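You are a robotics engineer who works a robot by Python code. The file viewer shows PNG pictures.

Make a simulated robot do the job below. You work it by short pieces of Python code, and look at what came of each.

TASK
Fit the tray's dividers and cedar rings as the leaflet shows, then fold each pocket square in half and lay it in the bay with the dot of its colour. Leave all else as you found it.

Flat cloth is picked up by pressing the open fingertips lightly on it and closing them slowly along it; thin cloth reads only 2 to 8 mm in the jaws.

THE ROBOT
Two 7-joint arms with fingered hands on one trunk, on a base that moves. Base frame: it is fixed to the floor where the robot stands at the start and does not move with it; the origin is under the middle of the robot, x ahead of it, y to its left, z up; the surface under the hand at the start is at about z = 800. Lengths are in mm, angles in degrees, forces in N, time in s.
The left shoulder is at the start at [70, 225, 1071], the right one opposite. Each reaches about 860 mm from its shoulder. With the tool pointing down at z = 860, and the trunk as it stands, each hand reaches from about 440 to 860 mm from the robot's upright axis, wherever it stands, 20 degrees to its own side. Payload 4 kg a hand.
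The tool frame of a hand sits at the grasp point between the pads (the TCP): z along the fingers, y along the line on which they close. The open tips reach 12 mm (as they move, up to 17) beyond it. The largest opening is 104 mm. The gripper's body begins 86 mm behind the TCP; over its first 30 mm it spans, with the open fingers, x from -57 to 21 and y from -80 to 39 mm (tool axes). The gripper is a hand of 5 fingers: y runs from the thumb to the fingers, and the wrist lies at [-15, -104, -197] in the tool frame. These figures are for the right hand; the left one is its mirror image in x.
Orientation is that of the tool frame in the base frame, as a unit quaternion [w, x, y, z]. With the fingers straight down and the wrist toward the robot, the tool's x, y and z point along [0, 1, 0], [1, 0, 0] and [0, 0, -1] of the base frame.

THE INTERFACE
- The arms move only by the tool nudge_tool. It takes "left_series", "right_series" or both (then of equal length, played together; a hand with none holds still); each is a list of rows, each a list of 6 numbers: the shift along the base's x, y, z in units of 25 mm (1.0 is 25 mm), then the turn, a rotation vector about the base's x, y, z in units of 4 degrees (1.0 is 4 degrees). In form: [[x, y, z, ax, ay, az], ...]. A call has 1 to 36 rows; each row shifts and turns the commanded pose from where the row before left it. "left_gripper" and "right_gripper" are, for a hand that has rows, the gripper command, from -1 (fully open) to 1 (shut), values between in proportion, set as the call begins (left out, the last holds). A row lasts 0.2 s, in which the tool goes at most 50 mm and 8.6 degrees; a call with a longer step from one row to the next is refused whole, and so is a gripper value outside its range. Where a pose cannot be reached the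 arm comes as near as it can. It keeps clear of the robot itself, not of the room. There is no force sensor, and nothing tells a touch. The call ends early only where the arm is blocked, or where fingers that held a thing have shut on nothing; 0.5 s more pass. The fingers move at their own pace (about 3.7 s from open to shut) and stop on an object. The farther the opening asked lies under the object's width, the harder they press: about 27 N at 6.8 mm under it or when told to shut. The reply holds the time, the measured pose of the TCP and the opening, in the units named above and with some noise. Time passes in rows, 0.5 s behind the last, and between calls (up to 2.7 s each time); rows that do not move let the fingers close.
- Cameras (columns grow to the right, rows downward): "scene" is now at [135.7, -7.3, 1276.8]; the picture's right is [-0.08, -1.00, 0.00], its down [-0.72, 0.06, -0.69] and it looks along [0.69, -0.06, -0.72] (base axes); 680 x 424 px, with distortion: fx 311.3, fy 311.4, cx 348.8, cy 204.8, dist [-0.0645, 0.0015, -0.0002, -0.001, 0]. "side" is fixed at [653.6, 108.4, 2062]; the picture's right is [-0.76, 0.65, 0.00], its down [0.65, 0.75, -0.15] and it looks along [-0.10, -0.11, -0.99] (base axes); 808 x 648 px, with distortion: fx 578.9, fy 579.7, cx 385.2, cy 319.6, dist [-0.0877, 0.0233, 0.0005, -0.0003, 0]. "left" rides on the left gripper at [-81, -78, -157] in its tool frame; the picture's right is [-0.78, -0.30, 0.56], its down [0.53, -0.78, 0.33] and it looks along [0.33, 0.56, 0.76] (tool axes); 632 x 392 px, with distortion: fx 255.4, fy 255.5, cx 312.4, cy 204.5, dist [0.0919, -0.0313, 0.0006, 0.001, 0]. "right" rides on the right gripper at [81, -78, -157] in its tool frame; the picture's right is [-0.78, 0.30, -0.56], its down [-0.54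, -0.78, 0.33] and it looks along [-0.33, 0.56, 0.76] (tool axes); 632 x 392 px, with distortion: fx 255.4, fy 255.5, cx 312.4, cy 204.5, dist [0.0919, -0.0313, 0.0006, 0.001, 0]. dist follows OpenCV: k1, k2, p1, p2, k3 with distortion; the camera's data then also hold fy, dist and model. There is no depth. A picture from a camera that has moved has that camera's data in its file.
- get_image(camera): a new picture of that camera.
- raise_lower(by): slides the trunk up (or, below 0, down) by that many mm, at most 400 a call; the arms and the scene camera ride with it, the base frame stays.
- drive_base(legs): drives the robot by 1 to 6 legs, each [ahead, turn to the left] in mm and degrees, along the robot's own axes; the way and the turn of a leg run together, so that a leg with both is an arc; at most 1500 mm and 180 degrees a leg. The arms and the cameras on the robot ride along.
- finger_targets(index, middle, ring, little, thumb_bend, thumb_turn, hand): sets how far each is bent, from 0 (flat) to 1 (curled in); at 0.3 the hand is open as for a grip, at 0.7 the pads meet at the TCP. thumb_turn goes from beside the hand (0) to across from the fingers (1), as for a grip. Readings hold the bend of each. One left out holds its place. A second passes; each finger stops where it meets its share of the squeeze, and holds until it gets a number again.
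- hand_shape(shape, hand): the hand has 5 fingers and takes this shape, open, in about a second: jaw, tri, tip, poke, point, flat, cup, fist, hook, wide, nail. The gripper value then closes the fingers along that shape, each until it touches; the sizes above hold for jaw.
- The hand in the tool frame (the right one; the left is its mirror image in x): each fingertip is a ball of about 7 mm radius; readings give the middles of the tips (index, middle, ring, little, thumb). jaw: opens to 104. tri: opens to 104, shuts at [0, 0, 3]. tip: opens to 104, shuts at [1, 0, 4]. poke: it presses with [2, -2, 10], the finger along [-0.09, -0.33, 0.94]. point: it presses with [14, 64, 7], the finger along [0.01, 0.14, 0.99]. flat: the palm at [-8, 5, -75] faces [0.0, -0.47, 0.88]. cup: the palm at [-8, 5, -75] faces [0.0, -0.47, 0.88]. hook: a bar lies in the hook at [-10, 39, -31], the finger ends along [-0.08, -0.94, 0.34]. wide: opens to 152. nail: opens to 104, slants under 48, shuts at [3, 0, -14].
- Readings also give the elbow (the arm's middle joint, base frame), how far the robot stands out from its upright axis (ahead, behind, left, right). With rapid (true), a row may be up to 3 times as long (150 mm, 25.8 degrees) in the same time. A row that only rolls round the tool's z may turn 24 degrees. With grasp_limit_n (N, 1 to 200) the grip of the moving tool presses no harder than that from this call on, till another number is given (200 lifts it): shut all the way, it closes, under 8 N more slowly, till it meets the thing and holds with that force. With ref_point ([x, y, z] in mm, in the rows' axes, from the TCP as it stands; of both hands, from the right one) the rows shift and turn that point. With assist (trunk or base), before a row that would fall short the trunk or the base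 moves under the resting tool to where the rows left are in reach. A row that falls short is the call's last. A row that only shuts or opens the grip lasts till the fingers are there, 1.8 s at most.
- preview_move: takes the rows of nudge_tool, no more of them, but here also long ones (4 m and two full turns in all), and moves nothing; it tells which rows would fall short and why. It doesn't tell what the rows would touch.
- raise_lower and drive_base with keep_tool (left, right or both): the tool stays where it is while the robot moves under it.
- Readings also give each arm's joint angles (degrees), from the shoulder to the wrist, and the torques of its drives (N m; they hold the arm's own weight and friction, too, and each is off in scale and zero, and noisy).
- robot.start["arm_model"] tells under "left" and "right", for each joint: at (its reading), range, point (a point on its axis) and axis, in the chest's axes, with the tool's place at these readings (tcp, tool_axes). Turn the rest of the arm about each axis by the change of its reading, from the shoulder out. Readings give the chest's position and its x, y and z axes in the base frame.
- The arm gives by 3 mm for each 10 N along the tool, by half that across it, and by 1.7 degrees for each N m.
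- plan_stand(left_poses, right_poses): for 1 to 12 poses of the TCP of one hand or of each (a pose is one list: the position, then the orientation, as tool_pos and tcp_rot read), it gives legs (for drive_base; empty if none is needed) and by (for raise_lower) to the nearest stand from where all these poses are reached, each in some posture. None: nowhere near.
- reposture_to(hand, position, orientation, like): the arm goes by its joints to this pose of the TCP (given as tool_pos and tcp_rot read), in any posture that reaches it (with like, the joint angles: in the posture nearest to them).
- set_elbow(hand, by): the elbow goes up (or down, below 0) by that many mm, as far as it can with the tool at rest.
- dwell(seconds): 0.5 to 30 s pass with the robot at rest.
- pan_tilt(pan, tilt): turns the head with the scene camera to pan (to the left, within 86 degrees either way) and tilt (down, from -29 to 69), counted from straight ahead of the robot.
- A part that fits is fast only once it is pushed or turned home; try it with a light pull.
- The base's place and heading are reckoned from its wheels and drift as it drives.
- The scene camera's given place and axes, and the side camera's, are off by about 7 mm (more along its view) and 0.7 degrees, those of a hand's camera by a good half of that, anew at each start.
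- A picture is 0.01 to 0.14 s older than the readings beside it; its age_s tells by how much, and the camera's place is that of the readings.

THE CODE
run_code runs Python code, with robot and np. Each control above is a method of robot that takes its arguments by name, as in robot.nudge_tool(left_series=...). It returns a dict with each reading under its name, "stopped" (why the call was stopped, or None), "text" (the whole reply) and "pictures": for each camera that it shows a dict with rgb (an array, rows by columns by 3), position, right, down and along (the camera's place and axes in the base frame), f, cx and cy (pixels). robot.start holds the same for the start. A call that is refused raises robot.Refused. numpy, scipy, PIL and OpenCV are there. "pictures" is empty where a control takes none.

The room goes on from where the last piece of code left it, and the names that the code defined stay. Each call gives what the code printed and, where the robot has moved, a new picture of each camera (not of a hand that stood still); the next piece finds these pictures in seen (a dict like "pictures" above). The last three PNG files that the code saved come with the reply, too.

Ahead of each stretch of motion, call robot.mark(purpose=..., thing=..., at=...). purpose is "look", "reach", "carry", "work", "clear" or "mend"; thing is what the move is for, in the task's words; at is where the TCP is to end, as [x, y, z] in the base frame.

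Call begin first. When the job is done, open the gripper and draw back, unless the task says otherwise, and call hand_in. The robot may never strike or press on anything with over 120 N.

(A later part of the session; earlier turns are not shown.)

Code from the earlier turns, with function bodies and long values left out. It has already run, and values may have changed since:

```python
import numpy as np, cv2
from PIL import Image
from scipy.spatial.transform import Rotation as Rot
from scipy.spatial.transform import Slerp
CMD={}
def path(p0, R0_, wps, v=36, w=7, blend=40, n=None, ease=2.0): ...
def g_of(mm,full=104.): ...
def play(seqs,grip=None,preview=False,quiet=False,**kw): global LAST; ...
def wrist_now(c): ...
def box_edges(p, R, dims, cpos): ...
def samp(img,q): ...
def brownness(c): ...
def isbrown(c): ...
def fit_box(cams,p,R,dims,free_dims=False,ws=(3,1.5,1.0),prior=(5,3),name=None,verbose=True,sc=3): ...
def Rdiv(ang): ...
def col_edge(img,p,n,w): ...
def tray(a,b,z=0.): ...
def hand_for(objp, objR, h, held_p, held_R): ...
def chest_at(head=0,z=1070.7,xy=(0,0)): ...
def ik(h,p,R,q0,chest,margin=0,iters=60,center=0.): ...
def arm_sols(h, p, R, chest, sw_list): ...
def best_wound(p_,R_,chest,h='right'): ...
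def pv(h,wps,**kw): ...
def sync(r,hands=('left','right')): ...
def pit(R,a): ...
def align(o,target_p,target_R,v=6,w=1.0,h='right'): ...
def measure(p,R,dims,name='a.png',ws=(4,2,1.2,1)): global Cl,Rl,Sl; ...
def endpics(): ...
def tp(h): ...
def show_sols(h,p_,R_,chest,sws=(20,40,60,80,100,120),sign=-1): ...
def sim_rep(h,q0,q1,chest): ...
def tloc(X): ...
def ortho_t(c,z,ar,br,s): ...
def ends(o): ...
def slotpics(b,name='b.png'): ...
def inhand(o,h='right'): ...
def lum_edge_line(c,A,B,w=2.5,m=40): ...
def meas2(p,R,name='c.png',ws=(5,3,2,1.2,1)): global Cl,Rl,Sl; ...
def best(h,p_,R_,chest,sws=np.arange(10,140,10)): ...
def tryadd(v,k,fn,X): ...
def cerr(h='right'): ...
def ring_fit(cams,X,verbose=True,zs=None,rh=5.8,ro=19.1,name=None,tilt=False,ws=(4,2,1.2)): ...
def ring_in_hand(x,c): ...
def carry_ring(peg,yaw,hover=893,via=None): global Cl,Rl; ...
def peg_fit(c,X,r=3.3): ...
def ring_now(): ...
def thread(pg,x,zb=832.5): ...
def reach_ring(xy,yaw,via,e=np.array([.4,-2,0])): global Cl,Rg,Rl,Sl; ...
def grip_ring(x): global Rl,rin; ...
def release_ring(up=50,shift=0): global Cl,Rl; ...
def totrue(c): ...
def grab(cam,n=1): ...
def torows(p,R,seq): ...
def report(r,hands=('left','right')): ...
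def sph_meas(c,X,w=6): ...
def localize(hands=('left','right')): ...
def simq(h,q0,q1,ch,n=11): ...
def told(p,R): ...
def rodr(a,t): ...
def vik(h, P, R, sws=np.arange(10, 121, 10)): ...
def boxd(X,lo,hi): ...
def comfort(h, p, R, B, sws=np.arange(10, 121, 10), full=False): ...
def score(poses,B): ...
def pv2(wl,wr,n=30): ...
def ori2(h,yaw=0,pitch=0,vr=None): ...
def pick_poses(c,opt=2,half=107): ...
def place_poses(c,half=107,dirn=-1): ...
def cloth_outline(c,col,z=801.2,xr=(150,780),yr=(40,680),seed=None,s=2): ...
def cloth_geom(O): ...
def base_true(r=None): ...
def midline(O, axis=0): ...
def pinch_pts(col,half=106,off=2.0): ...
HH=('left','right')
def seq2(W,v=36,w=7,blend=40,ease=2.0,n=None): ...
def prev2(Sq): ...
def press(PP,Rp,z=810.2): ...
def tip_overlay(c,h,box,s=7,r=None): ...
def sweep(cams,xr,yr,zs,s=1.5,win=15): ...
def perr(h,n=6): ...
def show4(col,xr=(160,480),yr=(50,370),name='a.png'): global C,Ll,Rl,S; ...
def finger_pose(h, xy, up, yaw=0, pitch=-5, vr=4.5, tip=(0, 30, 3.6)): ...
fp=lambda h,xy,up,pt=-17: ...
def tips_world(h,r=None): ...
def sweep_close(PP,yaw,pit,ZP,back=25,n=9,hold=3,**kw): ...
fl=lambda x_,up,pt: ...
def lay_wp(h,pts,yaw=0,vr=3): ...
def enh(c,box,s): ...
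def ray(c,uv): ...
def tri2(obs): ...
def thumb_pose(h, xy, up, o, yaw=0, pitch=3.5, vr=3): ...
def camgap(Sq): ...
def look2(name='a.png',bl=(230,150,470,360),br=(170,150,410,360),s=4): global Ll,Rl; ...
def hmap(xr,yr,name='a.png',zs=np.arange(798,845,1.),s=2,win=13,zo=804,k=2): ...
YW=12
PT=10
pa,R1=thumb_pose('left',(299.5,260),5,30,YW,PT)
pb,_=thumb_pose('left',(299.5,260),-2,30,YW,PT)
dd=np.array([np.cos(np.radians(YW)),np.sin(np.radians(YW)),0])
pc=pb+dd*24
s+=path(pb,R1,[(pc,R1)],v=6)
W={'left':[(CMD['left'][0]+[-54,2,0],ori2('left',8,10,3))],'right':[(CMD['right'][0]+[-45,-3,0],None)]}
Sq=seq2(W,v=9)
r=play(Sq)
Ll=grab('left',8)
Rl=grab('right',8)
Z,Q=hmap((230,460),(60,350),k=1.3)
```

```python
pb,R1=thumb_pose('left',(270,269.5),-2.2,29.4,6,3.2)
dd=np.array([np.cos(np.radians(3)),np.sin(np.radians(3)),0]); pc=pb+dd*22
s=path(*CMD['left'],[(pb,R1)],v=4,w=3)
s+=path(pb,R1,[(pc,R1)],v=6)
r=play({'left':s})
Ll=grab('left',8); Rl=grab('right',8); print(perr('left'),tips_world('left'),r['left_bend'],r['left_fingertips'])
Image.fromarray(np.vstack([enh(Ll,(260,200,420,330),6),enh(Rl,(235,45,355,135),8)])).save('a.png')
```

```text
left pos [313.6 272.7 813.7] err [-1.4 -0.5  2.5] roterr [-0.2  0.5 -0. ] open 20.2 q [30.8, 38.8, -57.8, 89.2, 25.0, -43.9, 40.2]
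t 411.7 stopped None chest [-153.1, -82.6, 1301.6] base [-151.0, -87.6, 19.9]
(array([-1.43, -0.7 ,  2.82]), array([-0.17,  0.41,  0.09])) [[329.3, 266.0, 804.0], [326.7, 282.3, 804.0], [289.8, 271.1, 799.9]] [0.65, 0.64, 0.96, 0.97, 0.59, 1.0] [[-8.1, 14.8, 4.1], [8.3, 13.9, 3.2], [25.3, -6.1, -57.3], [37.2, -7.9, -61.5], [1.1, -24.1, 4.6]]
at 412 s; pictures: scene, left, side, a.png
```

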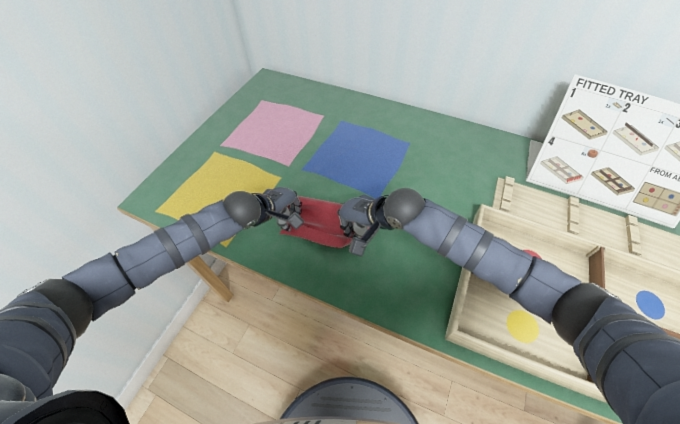

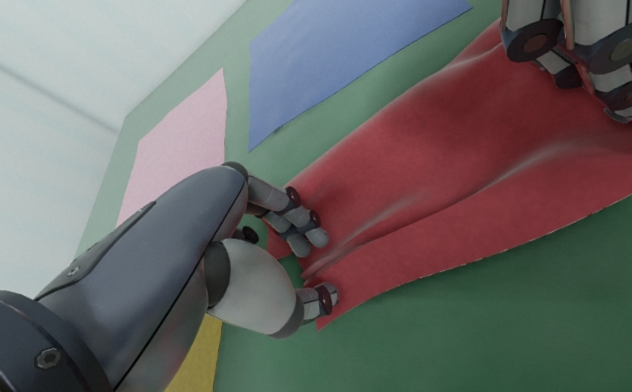

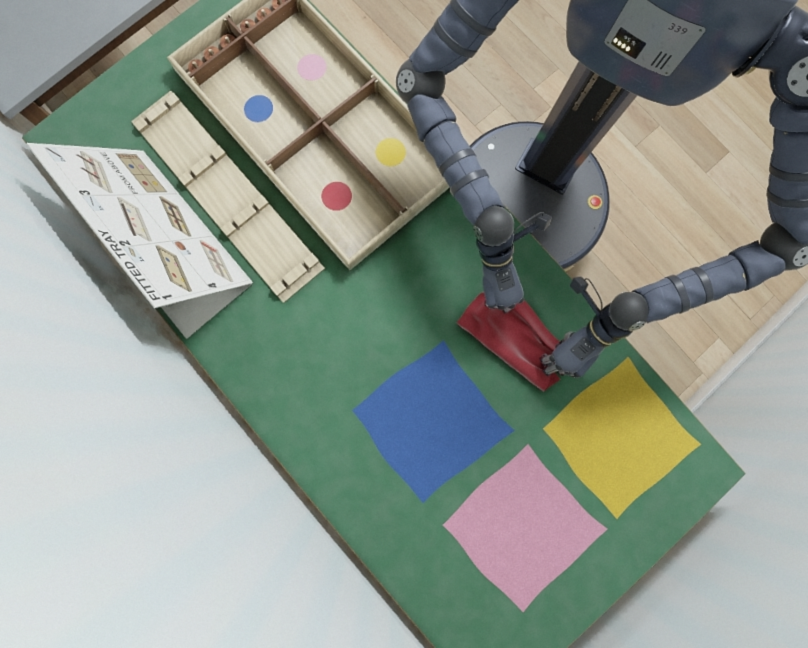

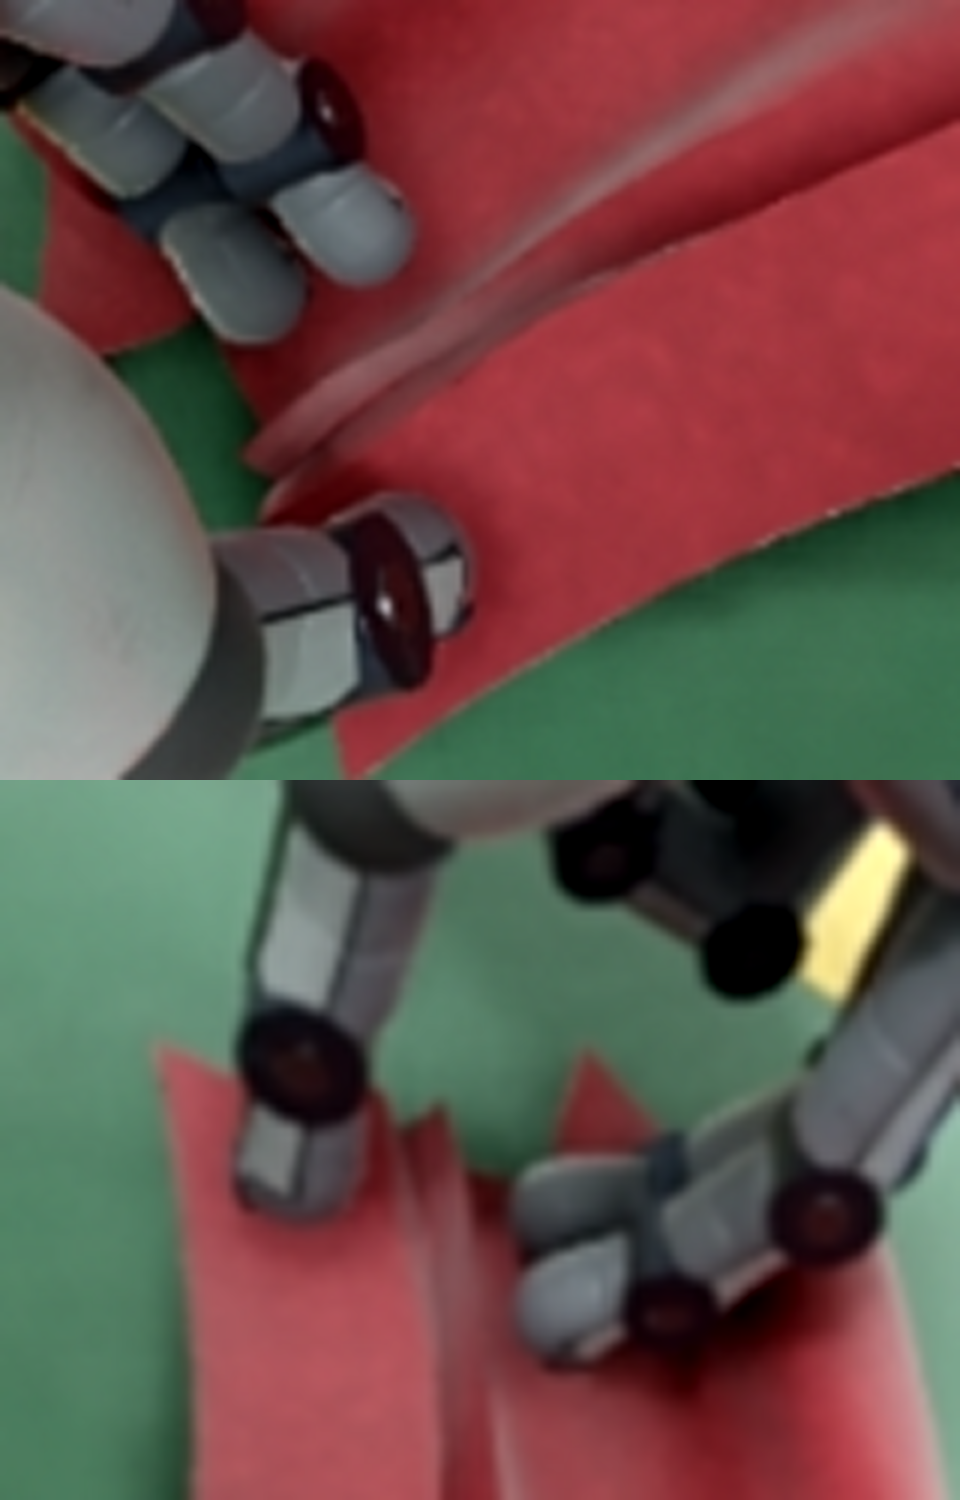

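```python
p0,R0=CMD['left']; pe=np.array([p0[0]-3,p0[1],809.3]); Re=ori2('left',6,2.5,2)
sl=Slerp([0,1],Rot.concatenate([R0,Re]))
s=[(p0+(pe-p0)*min(1,(i+1)/2),sl(min(1,(i+1)/2))) for i in range(7)]
r=play({'left':s},{'left':1})
Ll=grab('left',8); Rl=grab('right',8); print(perr('left'),tips_world('left'),r['left_bend'],r['left_fingertips'])
Image.fromarray(np.vstack([enh(Ll,(260,200,420,330),6),enh(Rl,(235,45,355,135),8)])).save('a.png')
```

```text
left pos [312.9 275.5 811. ] err [0.9 2.3 1.7] roterr [-0.1 -0.2  0. ] open 1.8 q [30.6, 38.6, -57.8, 89.1, 23.8, -44.4, 40.4]
t 413.5 stopped None chest [-152.5, -81.4, 1301.7] base [-150.9, -87.6, 19.9]
(array([ 0.75, -1.41,  2.88]), array([-0.28, -0.23, -0.06])) [[321.1, 263.2, 801.2], [311.8, 285.1, 804.2], [308.4, 269.1, 802.6]] [0.69, 0.73, 1.0, 1.0, 0.68, 1.0] [[-13.0, 6.7, 3.9], [9.6, -0.1, -0.3], [25.7, -4.3, -64.2], [36.4, -6.2, -70.4], [-5.9, -5.2, 0.4]]
at 414 s; pictures: scene, left, side, a.png
```

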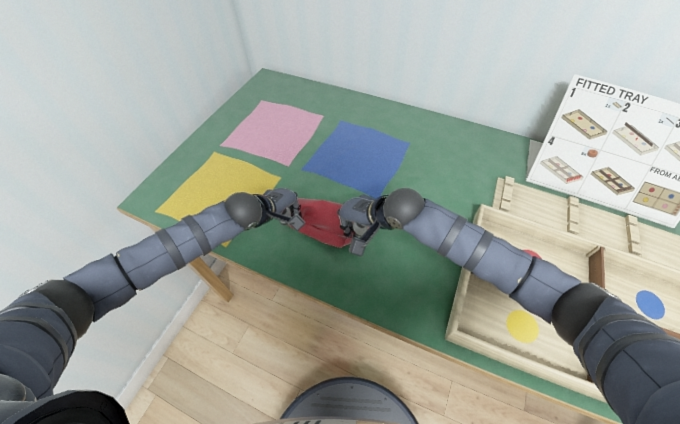

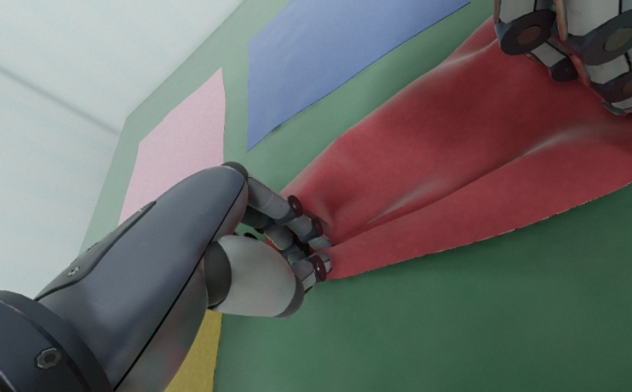

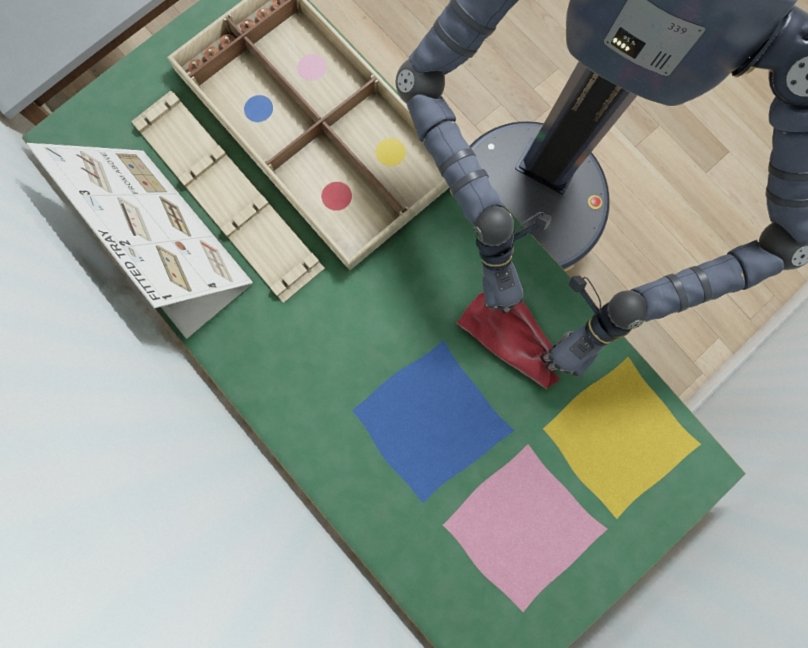

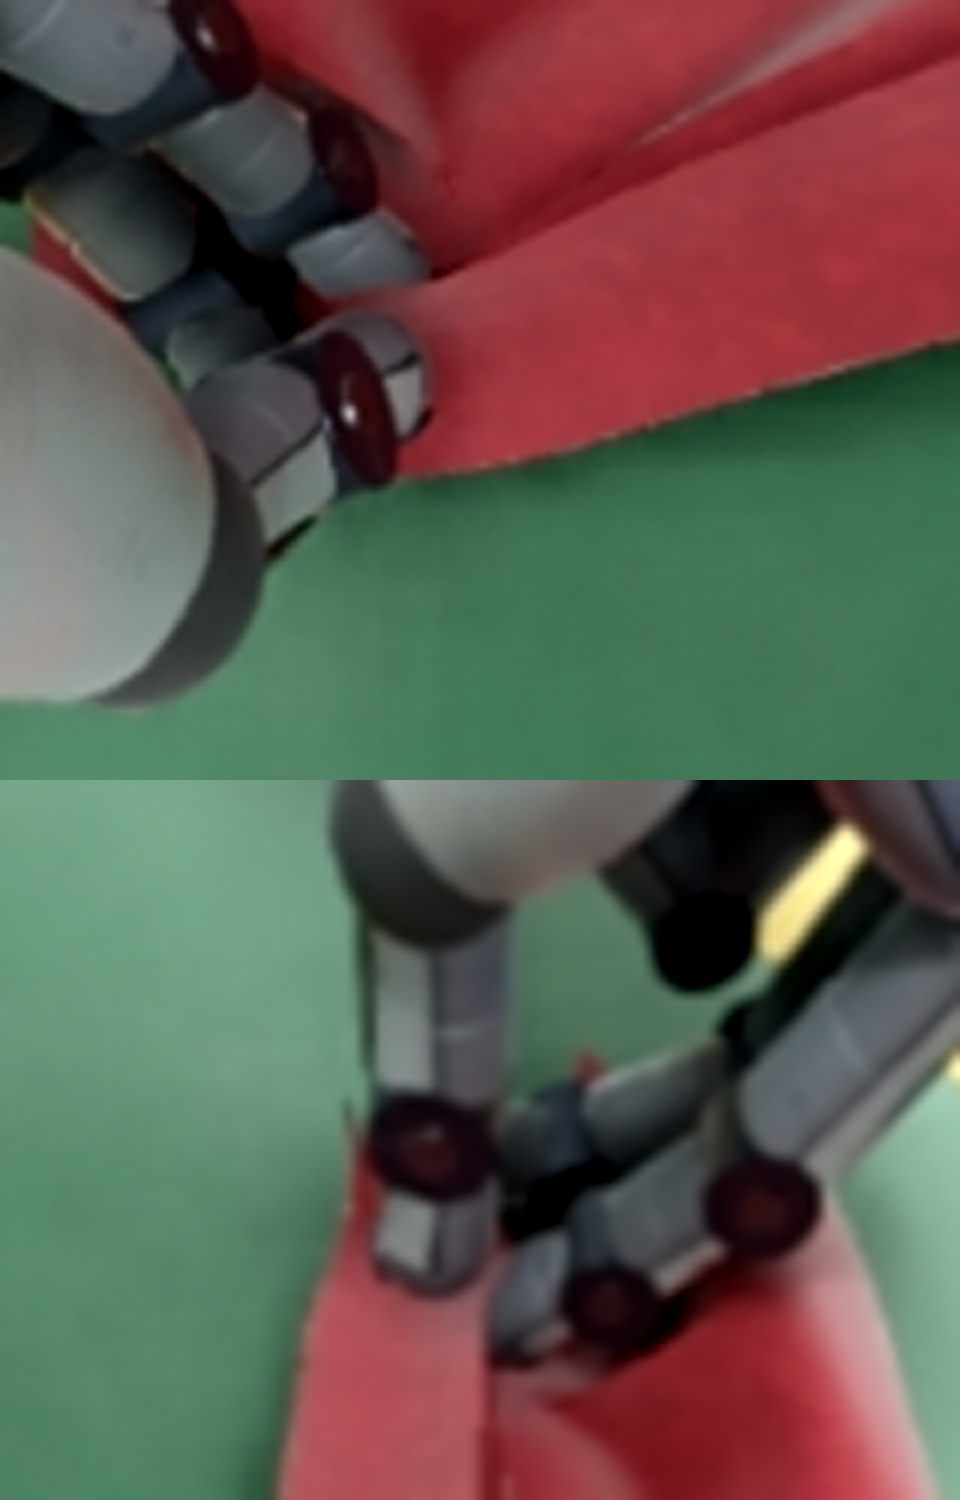

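```python
pl=CMD['left'][0]; pr=CMD['right'][0]
W={'left':[(pl+[2,1,25],None),(np.array([365,296,925.]),ori2('left',4,5,2))],'right':[(pr+[3,0,8],None),(np.array([385,103,915.]),ori2('right',60,0,0))]}
Sq=seq2(W,v=16); print(camgap(Sq))
robot.mark(purpose='mend',thing='red pocket square',at=[365,296,925])
r=play(Sq); print(r['left_fingertips'],r['right_fingertips'])
```

```text
[103, 102, 99, 99, 100, 100, 101, 102, 102, 103, 104]
left pos [366.1 292.  924.8] err [ 1.1 -4.  -0.2] roterr [-0.1 -0.1 -0. ] open 0.0 q [43.1, 40.5, -56.2, 92.9, 36.7, -52.8, 33.1]
right pos [383.5 106.5 917.2] err [-1.5  3.5  2.2] roterr [0.4 0.1 0. ] open 0.0 q [44.3, 19.8, -58.2, 88.6, 38.5, -61.9, 14.2]
t 417.0 stopped None chest [-151.8, -81.9, 1301.3] base [-150.9, -87.6, 19.9]
[[-9.2, 9.0, 5.3], [9.9, -1.5, -0.6], [24.5, -3.8, -64.8], [36.4, -6.2, -70.4], [-5.0, -4.3, 1.1]] [[9.0, 2.4, 3.6], [-9.8, 3.8, 3.5], [-25.3, -5.3, -65.3], [-37.0, -4.3, -71.2], [0.4, -6.5, 1.8]]
at 417 s; pictures: scene, right, left, side
```

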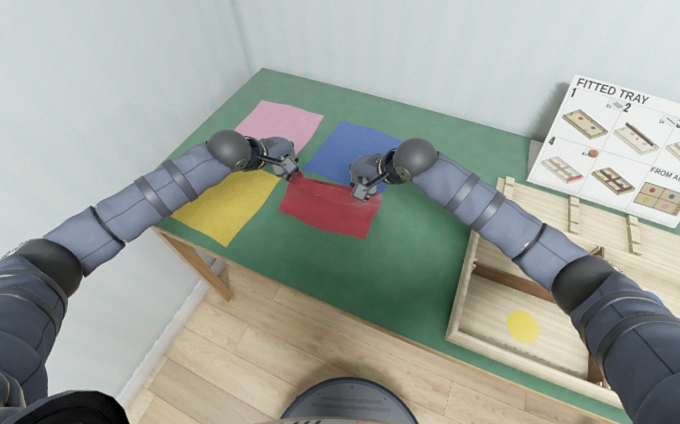

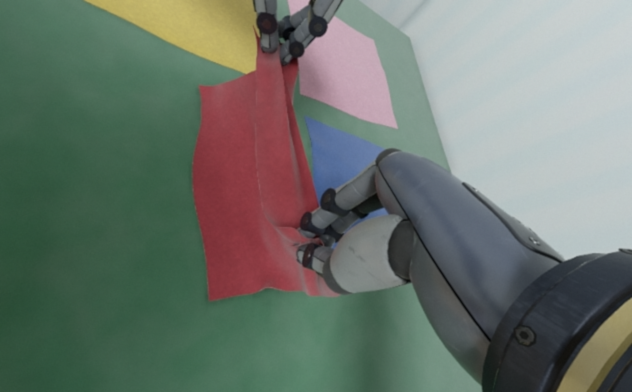

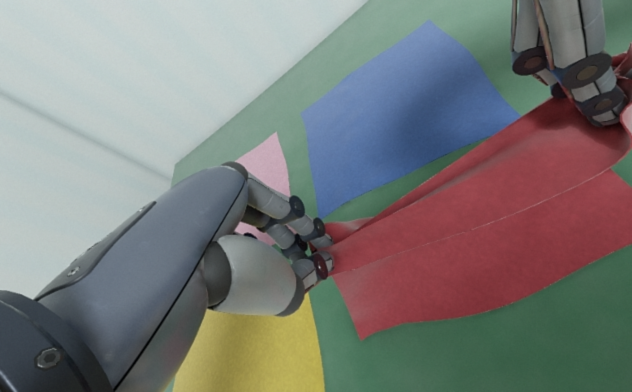

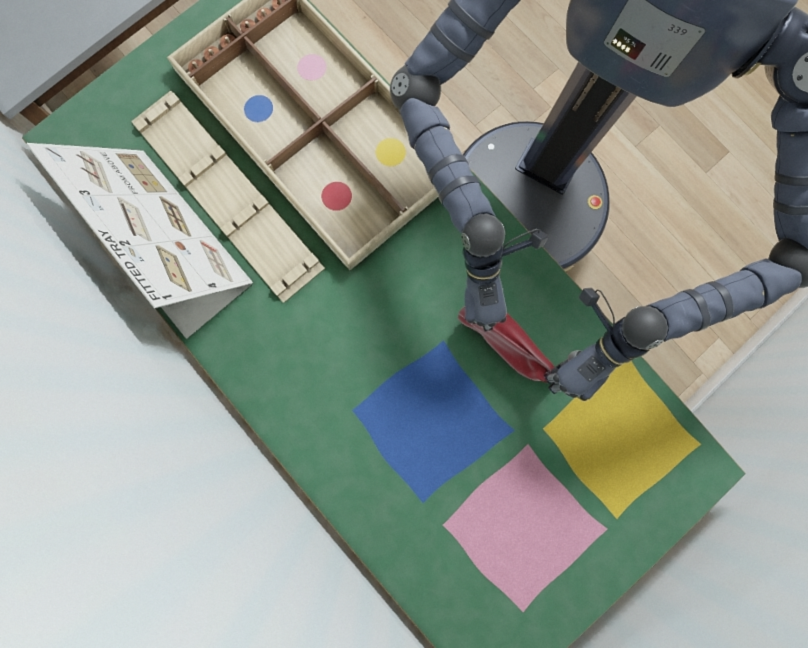

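```python
W={'left':[(np.array([378,286,940.]),None),(np.array([452,288,1035.]),ori2('left',0,0,2))],'right':[(np.array([392,109,930.]),None),(np.array([455,110,1030.]),ori2('right',45,0,0))]}
Sq=seq2(W,v=20); print(camgap(Sq))
r=play(Sq); print(r['left_fingertips'],r['right_fingertips'])
robot.dwell(seconds=0.5)
C=grab('scene',4); Ll=grab('left',4); Rl=grab('right',4)
Image.fromarray(enh(C,(260,100,440,260),6)).save('a.png')
Image.fromarray(np.vstack([Ll['rgb'],Rl['rgb']])).resize((1264,1568),Image.LANCZOS).save('b.png')
```

```text
[100, 91, 85, 82, 80, 77, 75, 73, 71, 70]
left pos [ 452.9  287.9 1035.4] err [ 0.9 -0.1  0.4] roterr [-0.2 -0.2  0.2] open 0.0 q [63.5, 28.3, -56.3, 74.2, 52.5, -65.4, 18.5]
right pos [ 454.4  110.4 1031.1] err [-0.6  0.4  1.1] roterr [-0.1  0.1 -0.2] open 0.0 q [57.1, 16.0, -52.8, 83.9, 38.1, -75.8, 24.9]
t 420.2 stopped None chest [-151.8, -81.9, 1301.7] base [-150.9, -87.6, 19.9]
[[-9.4, 9.5, 5.0], [9.2, -3.4, -0.2], [24.5, -3.8, -64.8], [36.4, -6.2, -70.4], [-5.8, -4.3, 1.0]] [[9.0, 2.4, 3.6], [-10.0, 3.3, 2.6], [-25.3, -5.3, -65.3], [-37.0, -4.3, -71.2], [0.4, -6.5, 1.8]]
at 421 s; pictures: scene, right, left, side, a.png, b.png
```

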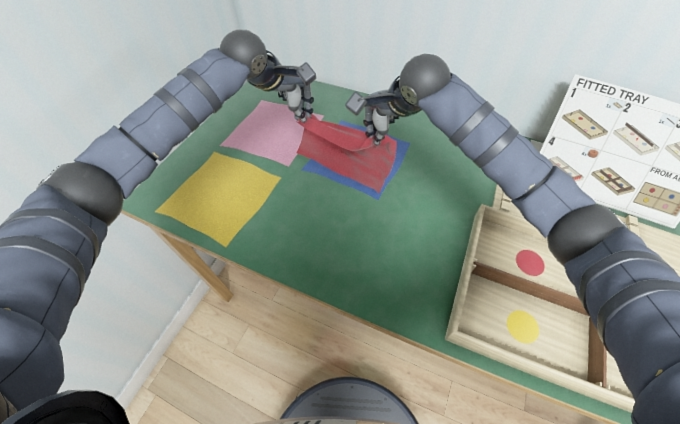

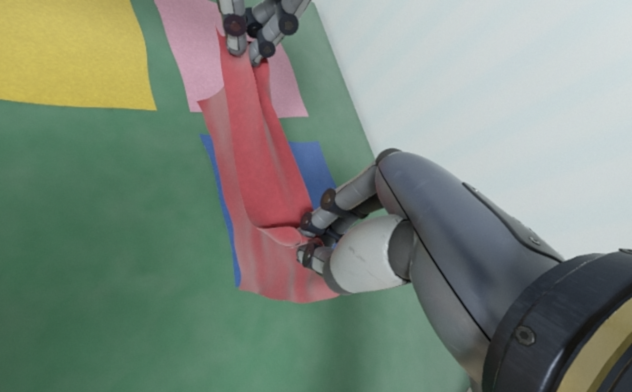

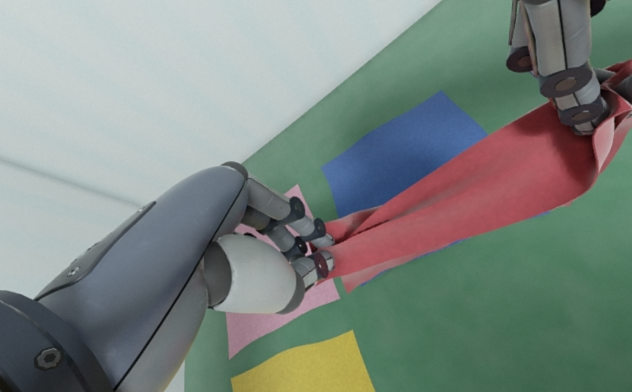

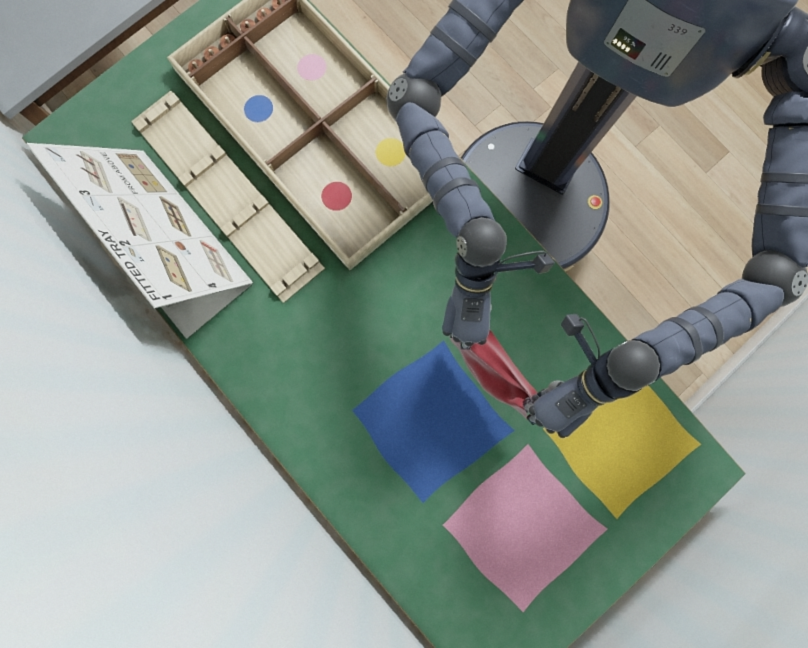

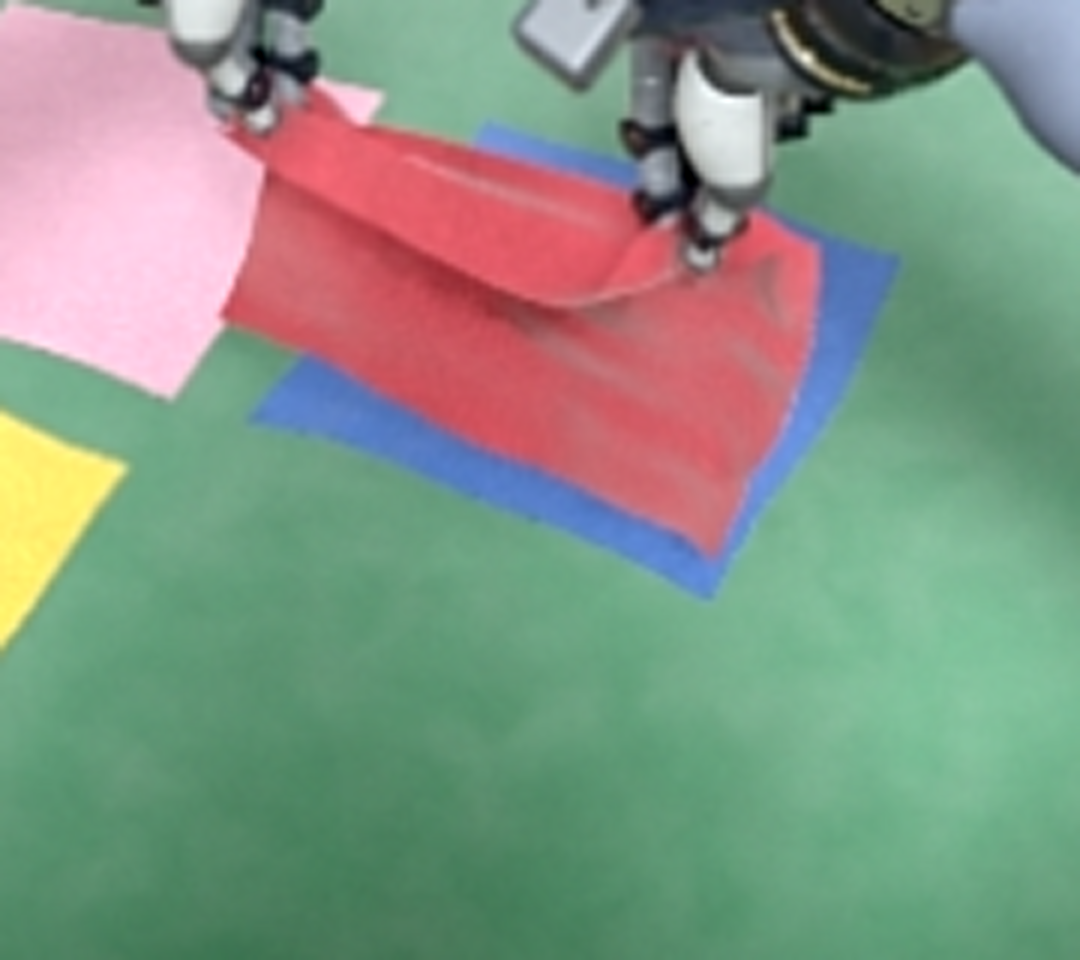

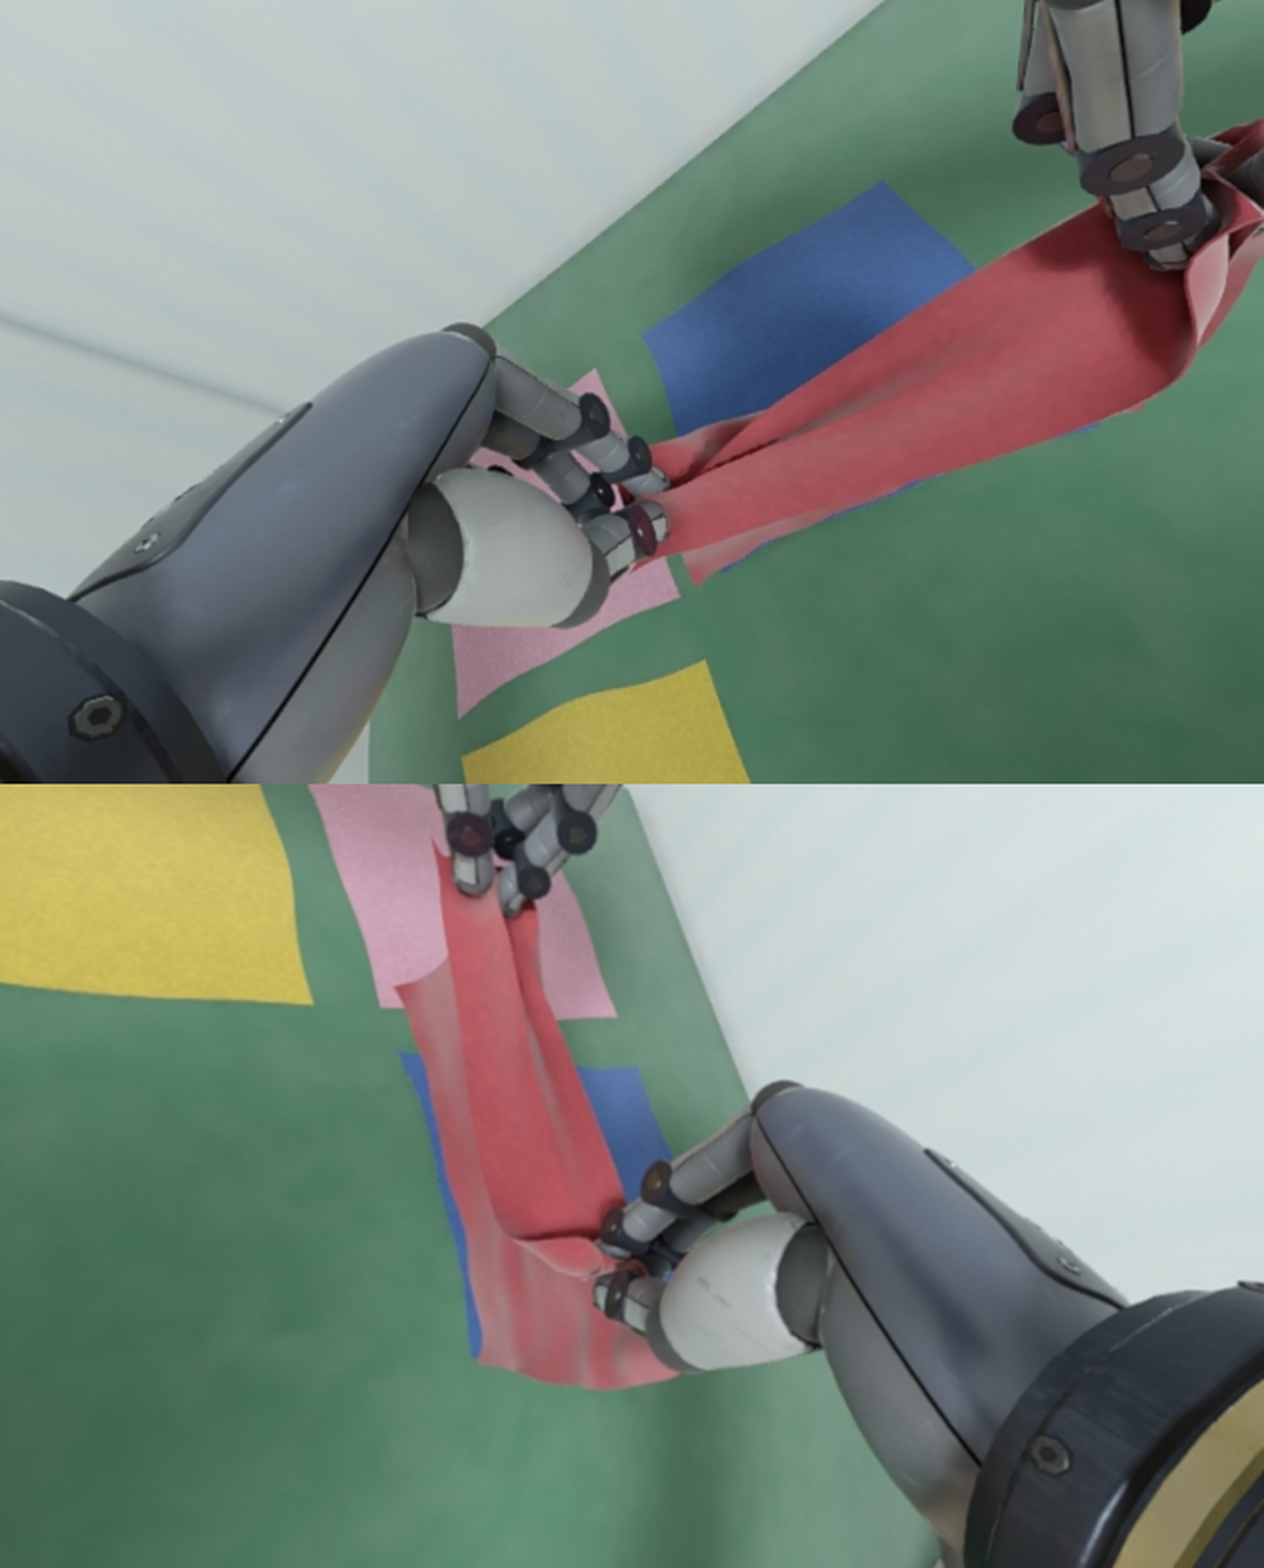

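```python
print(tri2([(C,(296.6,152.6)),(Rl,(197.6,101.6)),(Ll,(346.6,292.6))]))
print(tri2([(C,(379.3,192.4)),(Rl,(238.6,288.6))]))
```

```text
(array([459.3, 327. , 899.3]), [1.0, 0.2, 1.2])
(array([458. ,  90.4, 848.6]), [1.1, 1.1])
at 421 s; pictures: none, as the robot has not moved
```

```python
RLy=ori2('left',0,0,2); RRy=ori2('right',50,0,0)
W={'left':[(np.array([452,284,950.]),RLy),(np.array([428,284,922.]),RLy),(np.array([330,284,850.]),RLy),(np.array([296,284,822.]),RLy)],
   'right':[(np.array([453,114,996.]),RRy),(np.array([429,114,968.]),RRy),(np.array([310,114,866.]),RRy),(np.array([252,114,822.]),RRy)]}
# same timing for both hands, waypoint by waypoint
def joint_path(W,ns,ease=1.5):
    Sq={}
    for h in W:
        P=[CMD[h][0]]+[w[0] for w in W[h]]; Rs=[CMD[h][1]]+[w[1] for w in W[h]]; T=np.r_[0,np.cumsum(ns)]; sl=Slerp(T,Rot.concatenate(Rs))
        tt=np.linspace(0,T[-1],int(T[-1])*20+1); Pd=np.stack([np.interp(tt,T,np.array(P)[:,k]) for k in range(3)],1)
        k=np.ones(21)/21; Pe=np.vstack([2*Pd[0]-Pd[10:0:-1],Pd,2*Pd[-1]-Pd[-2:-12:-1]]); Pd=np.stack([np.convolve(Pe[:,j],k,'valid') for j in range(3)],1)
        n=int(np.ceil(T[-1]+ease)); kk=np.arange(n)+.5; vel=np.minimum(1,np.minimum(kk,n-kk)/max(ease,1e-6)); s=np.clip(np.cumsum(vel)/vel.sum()*T[-1],0,T[-1])
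        Sq[h]=[(np.array([np.interp(x,tt,Pd[:,j]) for j in range(3)]),sl(x)) for x in s]
    return Sq
Sq=joint_path(W,[4,3,8,4]); print(camgap(Sq),[round(float(np.linalg.norm(a[0]-b[0]))) for a,b in zip(Sq['left'],Sq['right'])])
r=play(Sq)
r=play({h:[tuple(CMD[h])]*3+path(*CMD[h],[(CMD[h][0]+[0,0,45],None)],v=12) for h in HH},{h:g_of(46) for h in HH})
Ll=grab('left',8); Rl=grab('right',8); S=grab('side',6); C=grab('scene',6)
show4('red',(150,470),(40,360),'a.png')
```

```text
[70, 71, 74, 77, 81, 81, 81, 81, 80, 80, 80, 80, 80, 80, 81, 81, 83, 86, 89, 93, 94] [177, 176, 175, 175, 176, 176, 176, 176, 175, 174, 174, 173, 173, 172, 172, 172, 172, 173, 174, 175, 176]
left pos [296.6 284.7 822.2] err [0.6 0.7 0.2] roterr [-0.  -0.1 -0. ] open 0.0 q [32.5, 42.9, -58.9, 91.5, 34.2, -44.1, 30.4]
right pos [250.7 115.1 823. ] err [-1.3  1.1  1. ] roterr [-0.1  0.1 -0.2] open 0.0 q [27.5, 15.4, -67.0, 96.7, 8.4, -64.2, 40.4]
t 425.7 stopped None chest [-152.0, -81.8, 1300.9] base [-150.9, -87.6, 19.9]
left pos [296.5 285.  866.8] err [ 0.5  1.  -0.2] roterr [ 0.1  0.  -0. ] open 46.5 q [34.7, 45.6, -57.3, 97.8, 36.8, -49.8, 31.0]
right pos [251.1 114.5 867.5] err [-0.9  0.5  0.5] roterr [-0.1  0.1 -0.2] open 45.3 q [30.2, 16.1, -66.0, 103.0, 11.3, -71.1, 40.3]
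t 428.8 stopped None chest [-151.8, -81.8, 1302.2] base [-150.9, -87.6, 19.9]
at 429 s; pictures: scene, right, left, side, a.png
```

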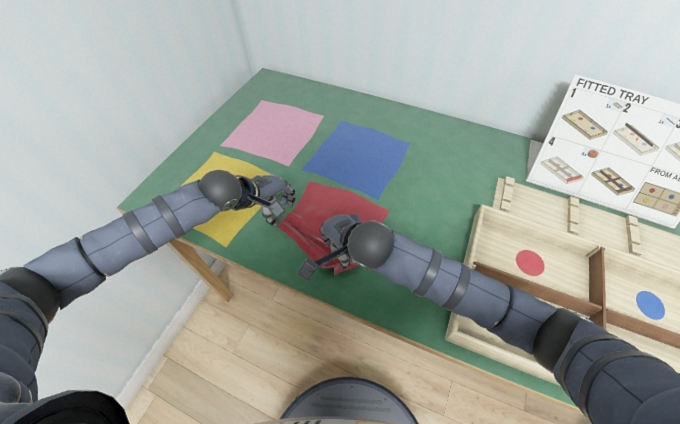

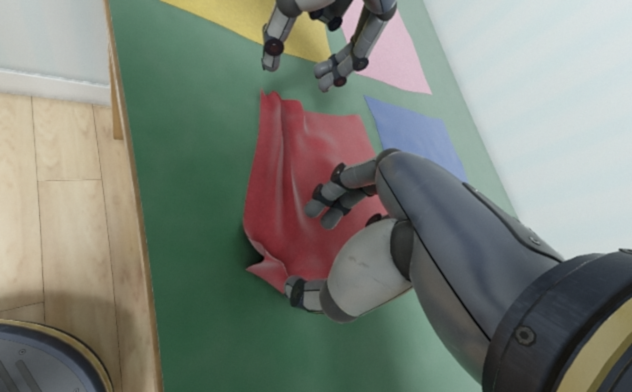

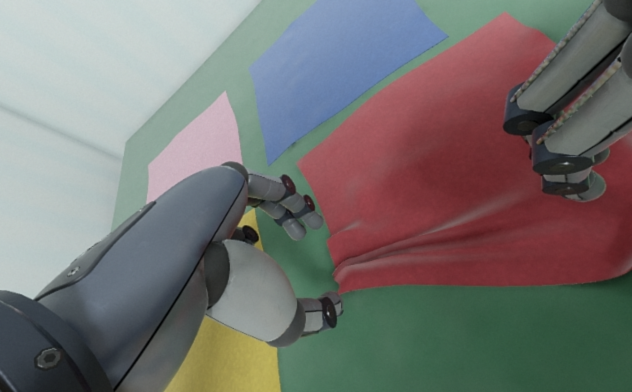

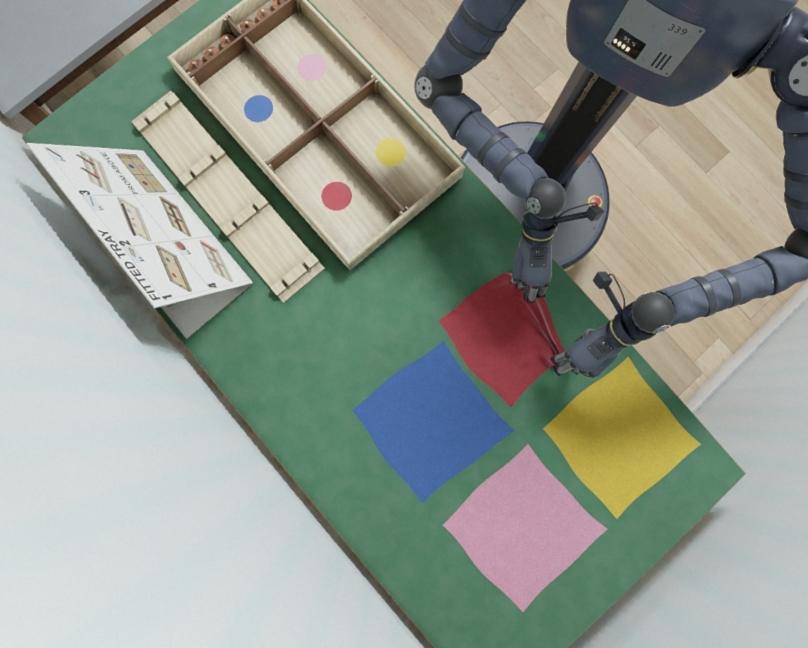

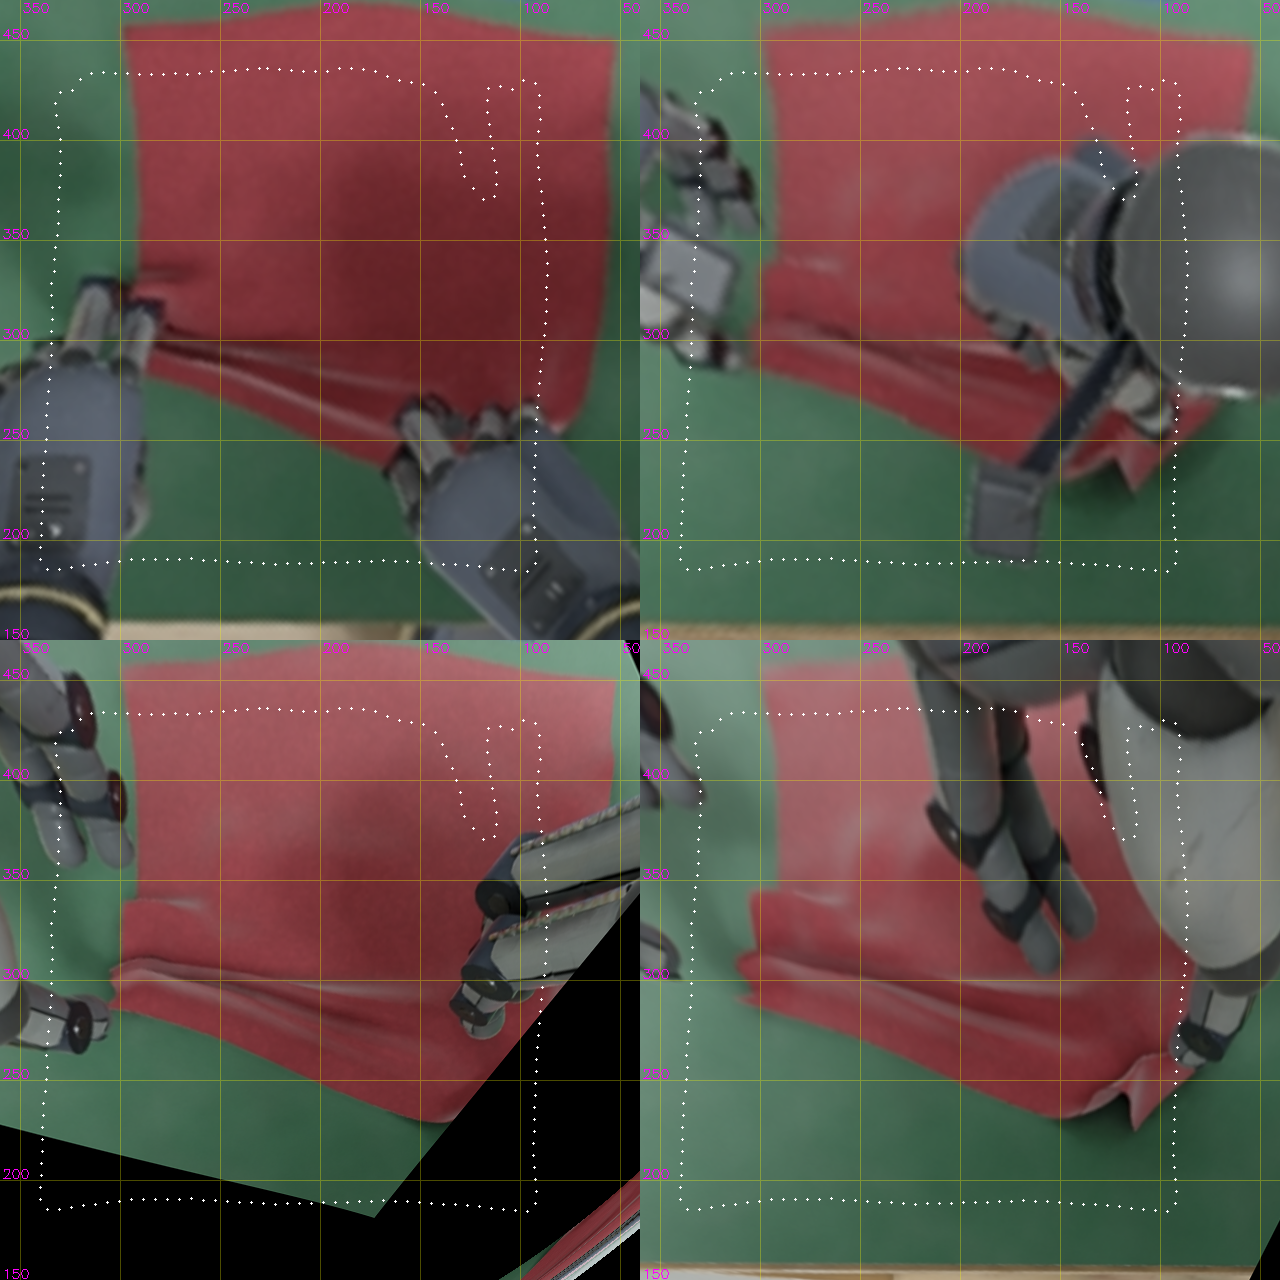

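```python
Image.fromarray(np.vstack([enh(Rl,(225,225,345,320),8),enh(C,(285,225,381,290),10)])).save('a.png')
Image.fromarray(np.vstack([enh(Ll,(305,215,425,310),8),enh(Rl,(230,75,350,150),8)])).save('b.png')
```

```text
at 429 s; pictures: a.png, b.png
```

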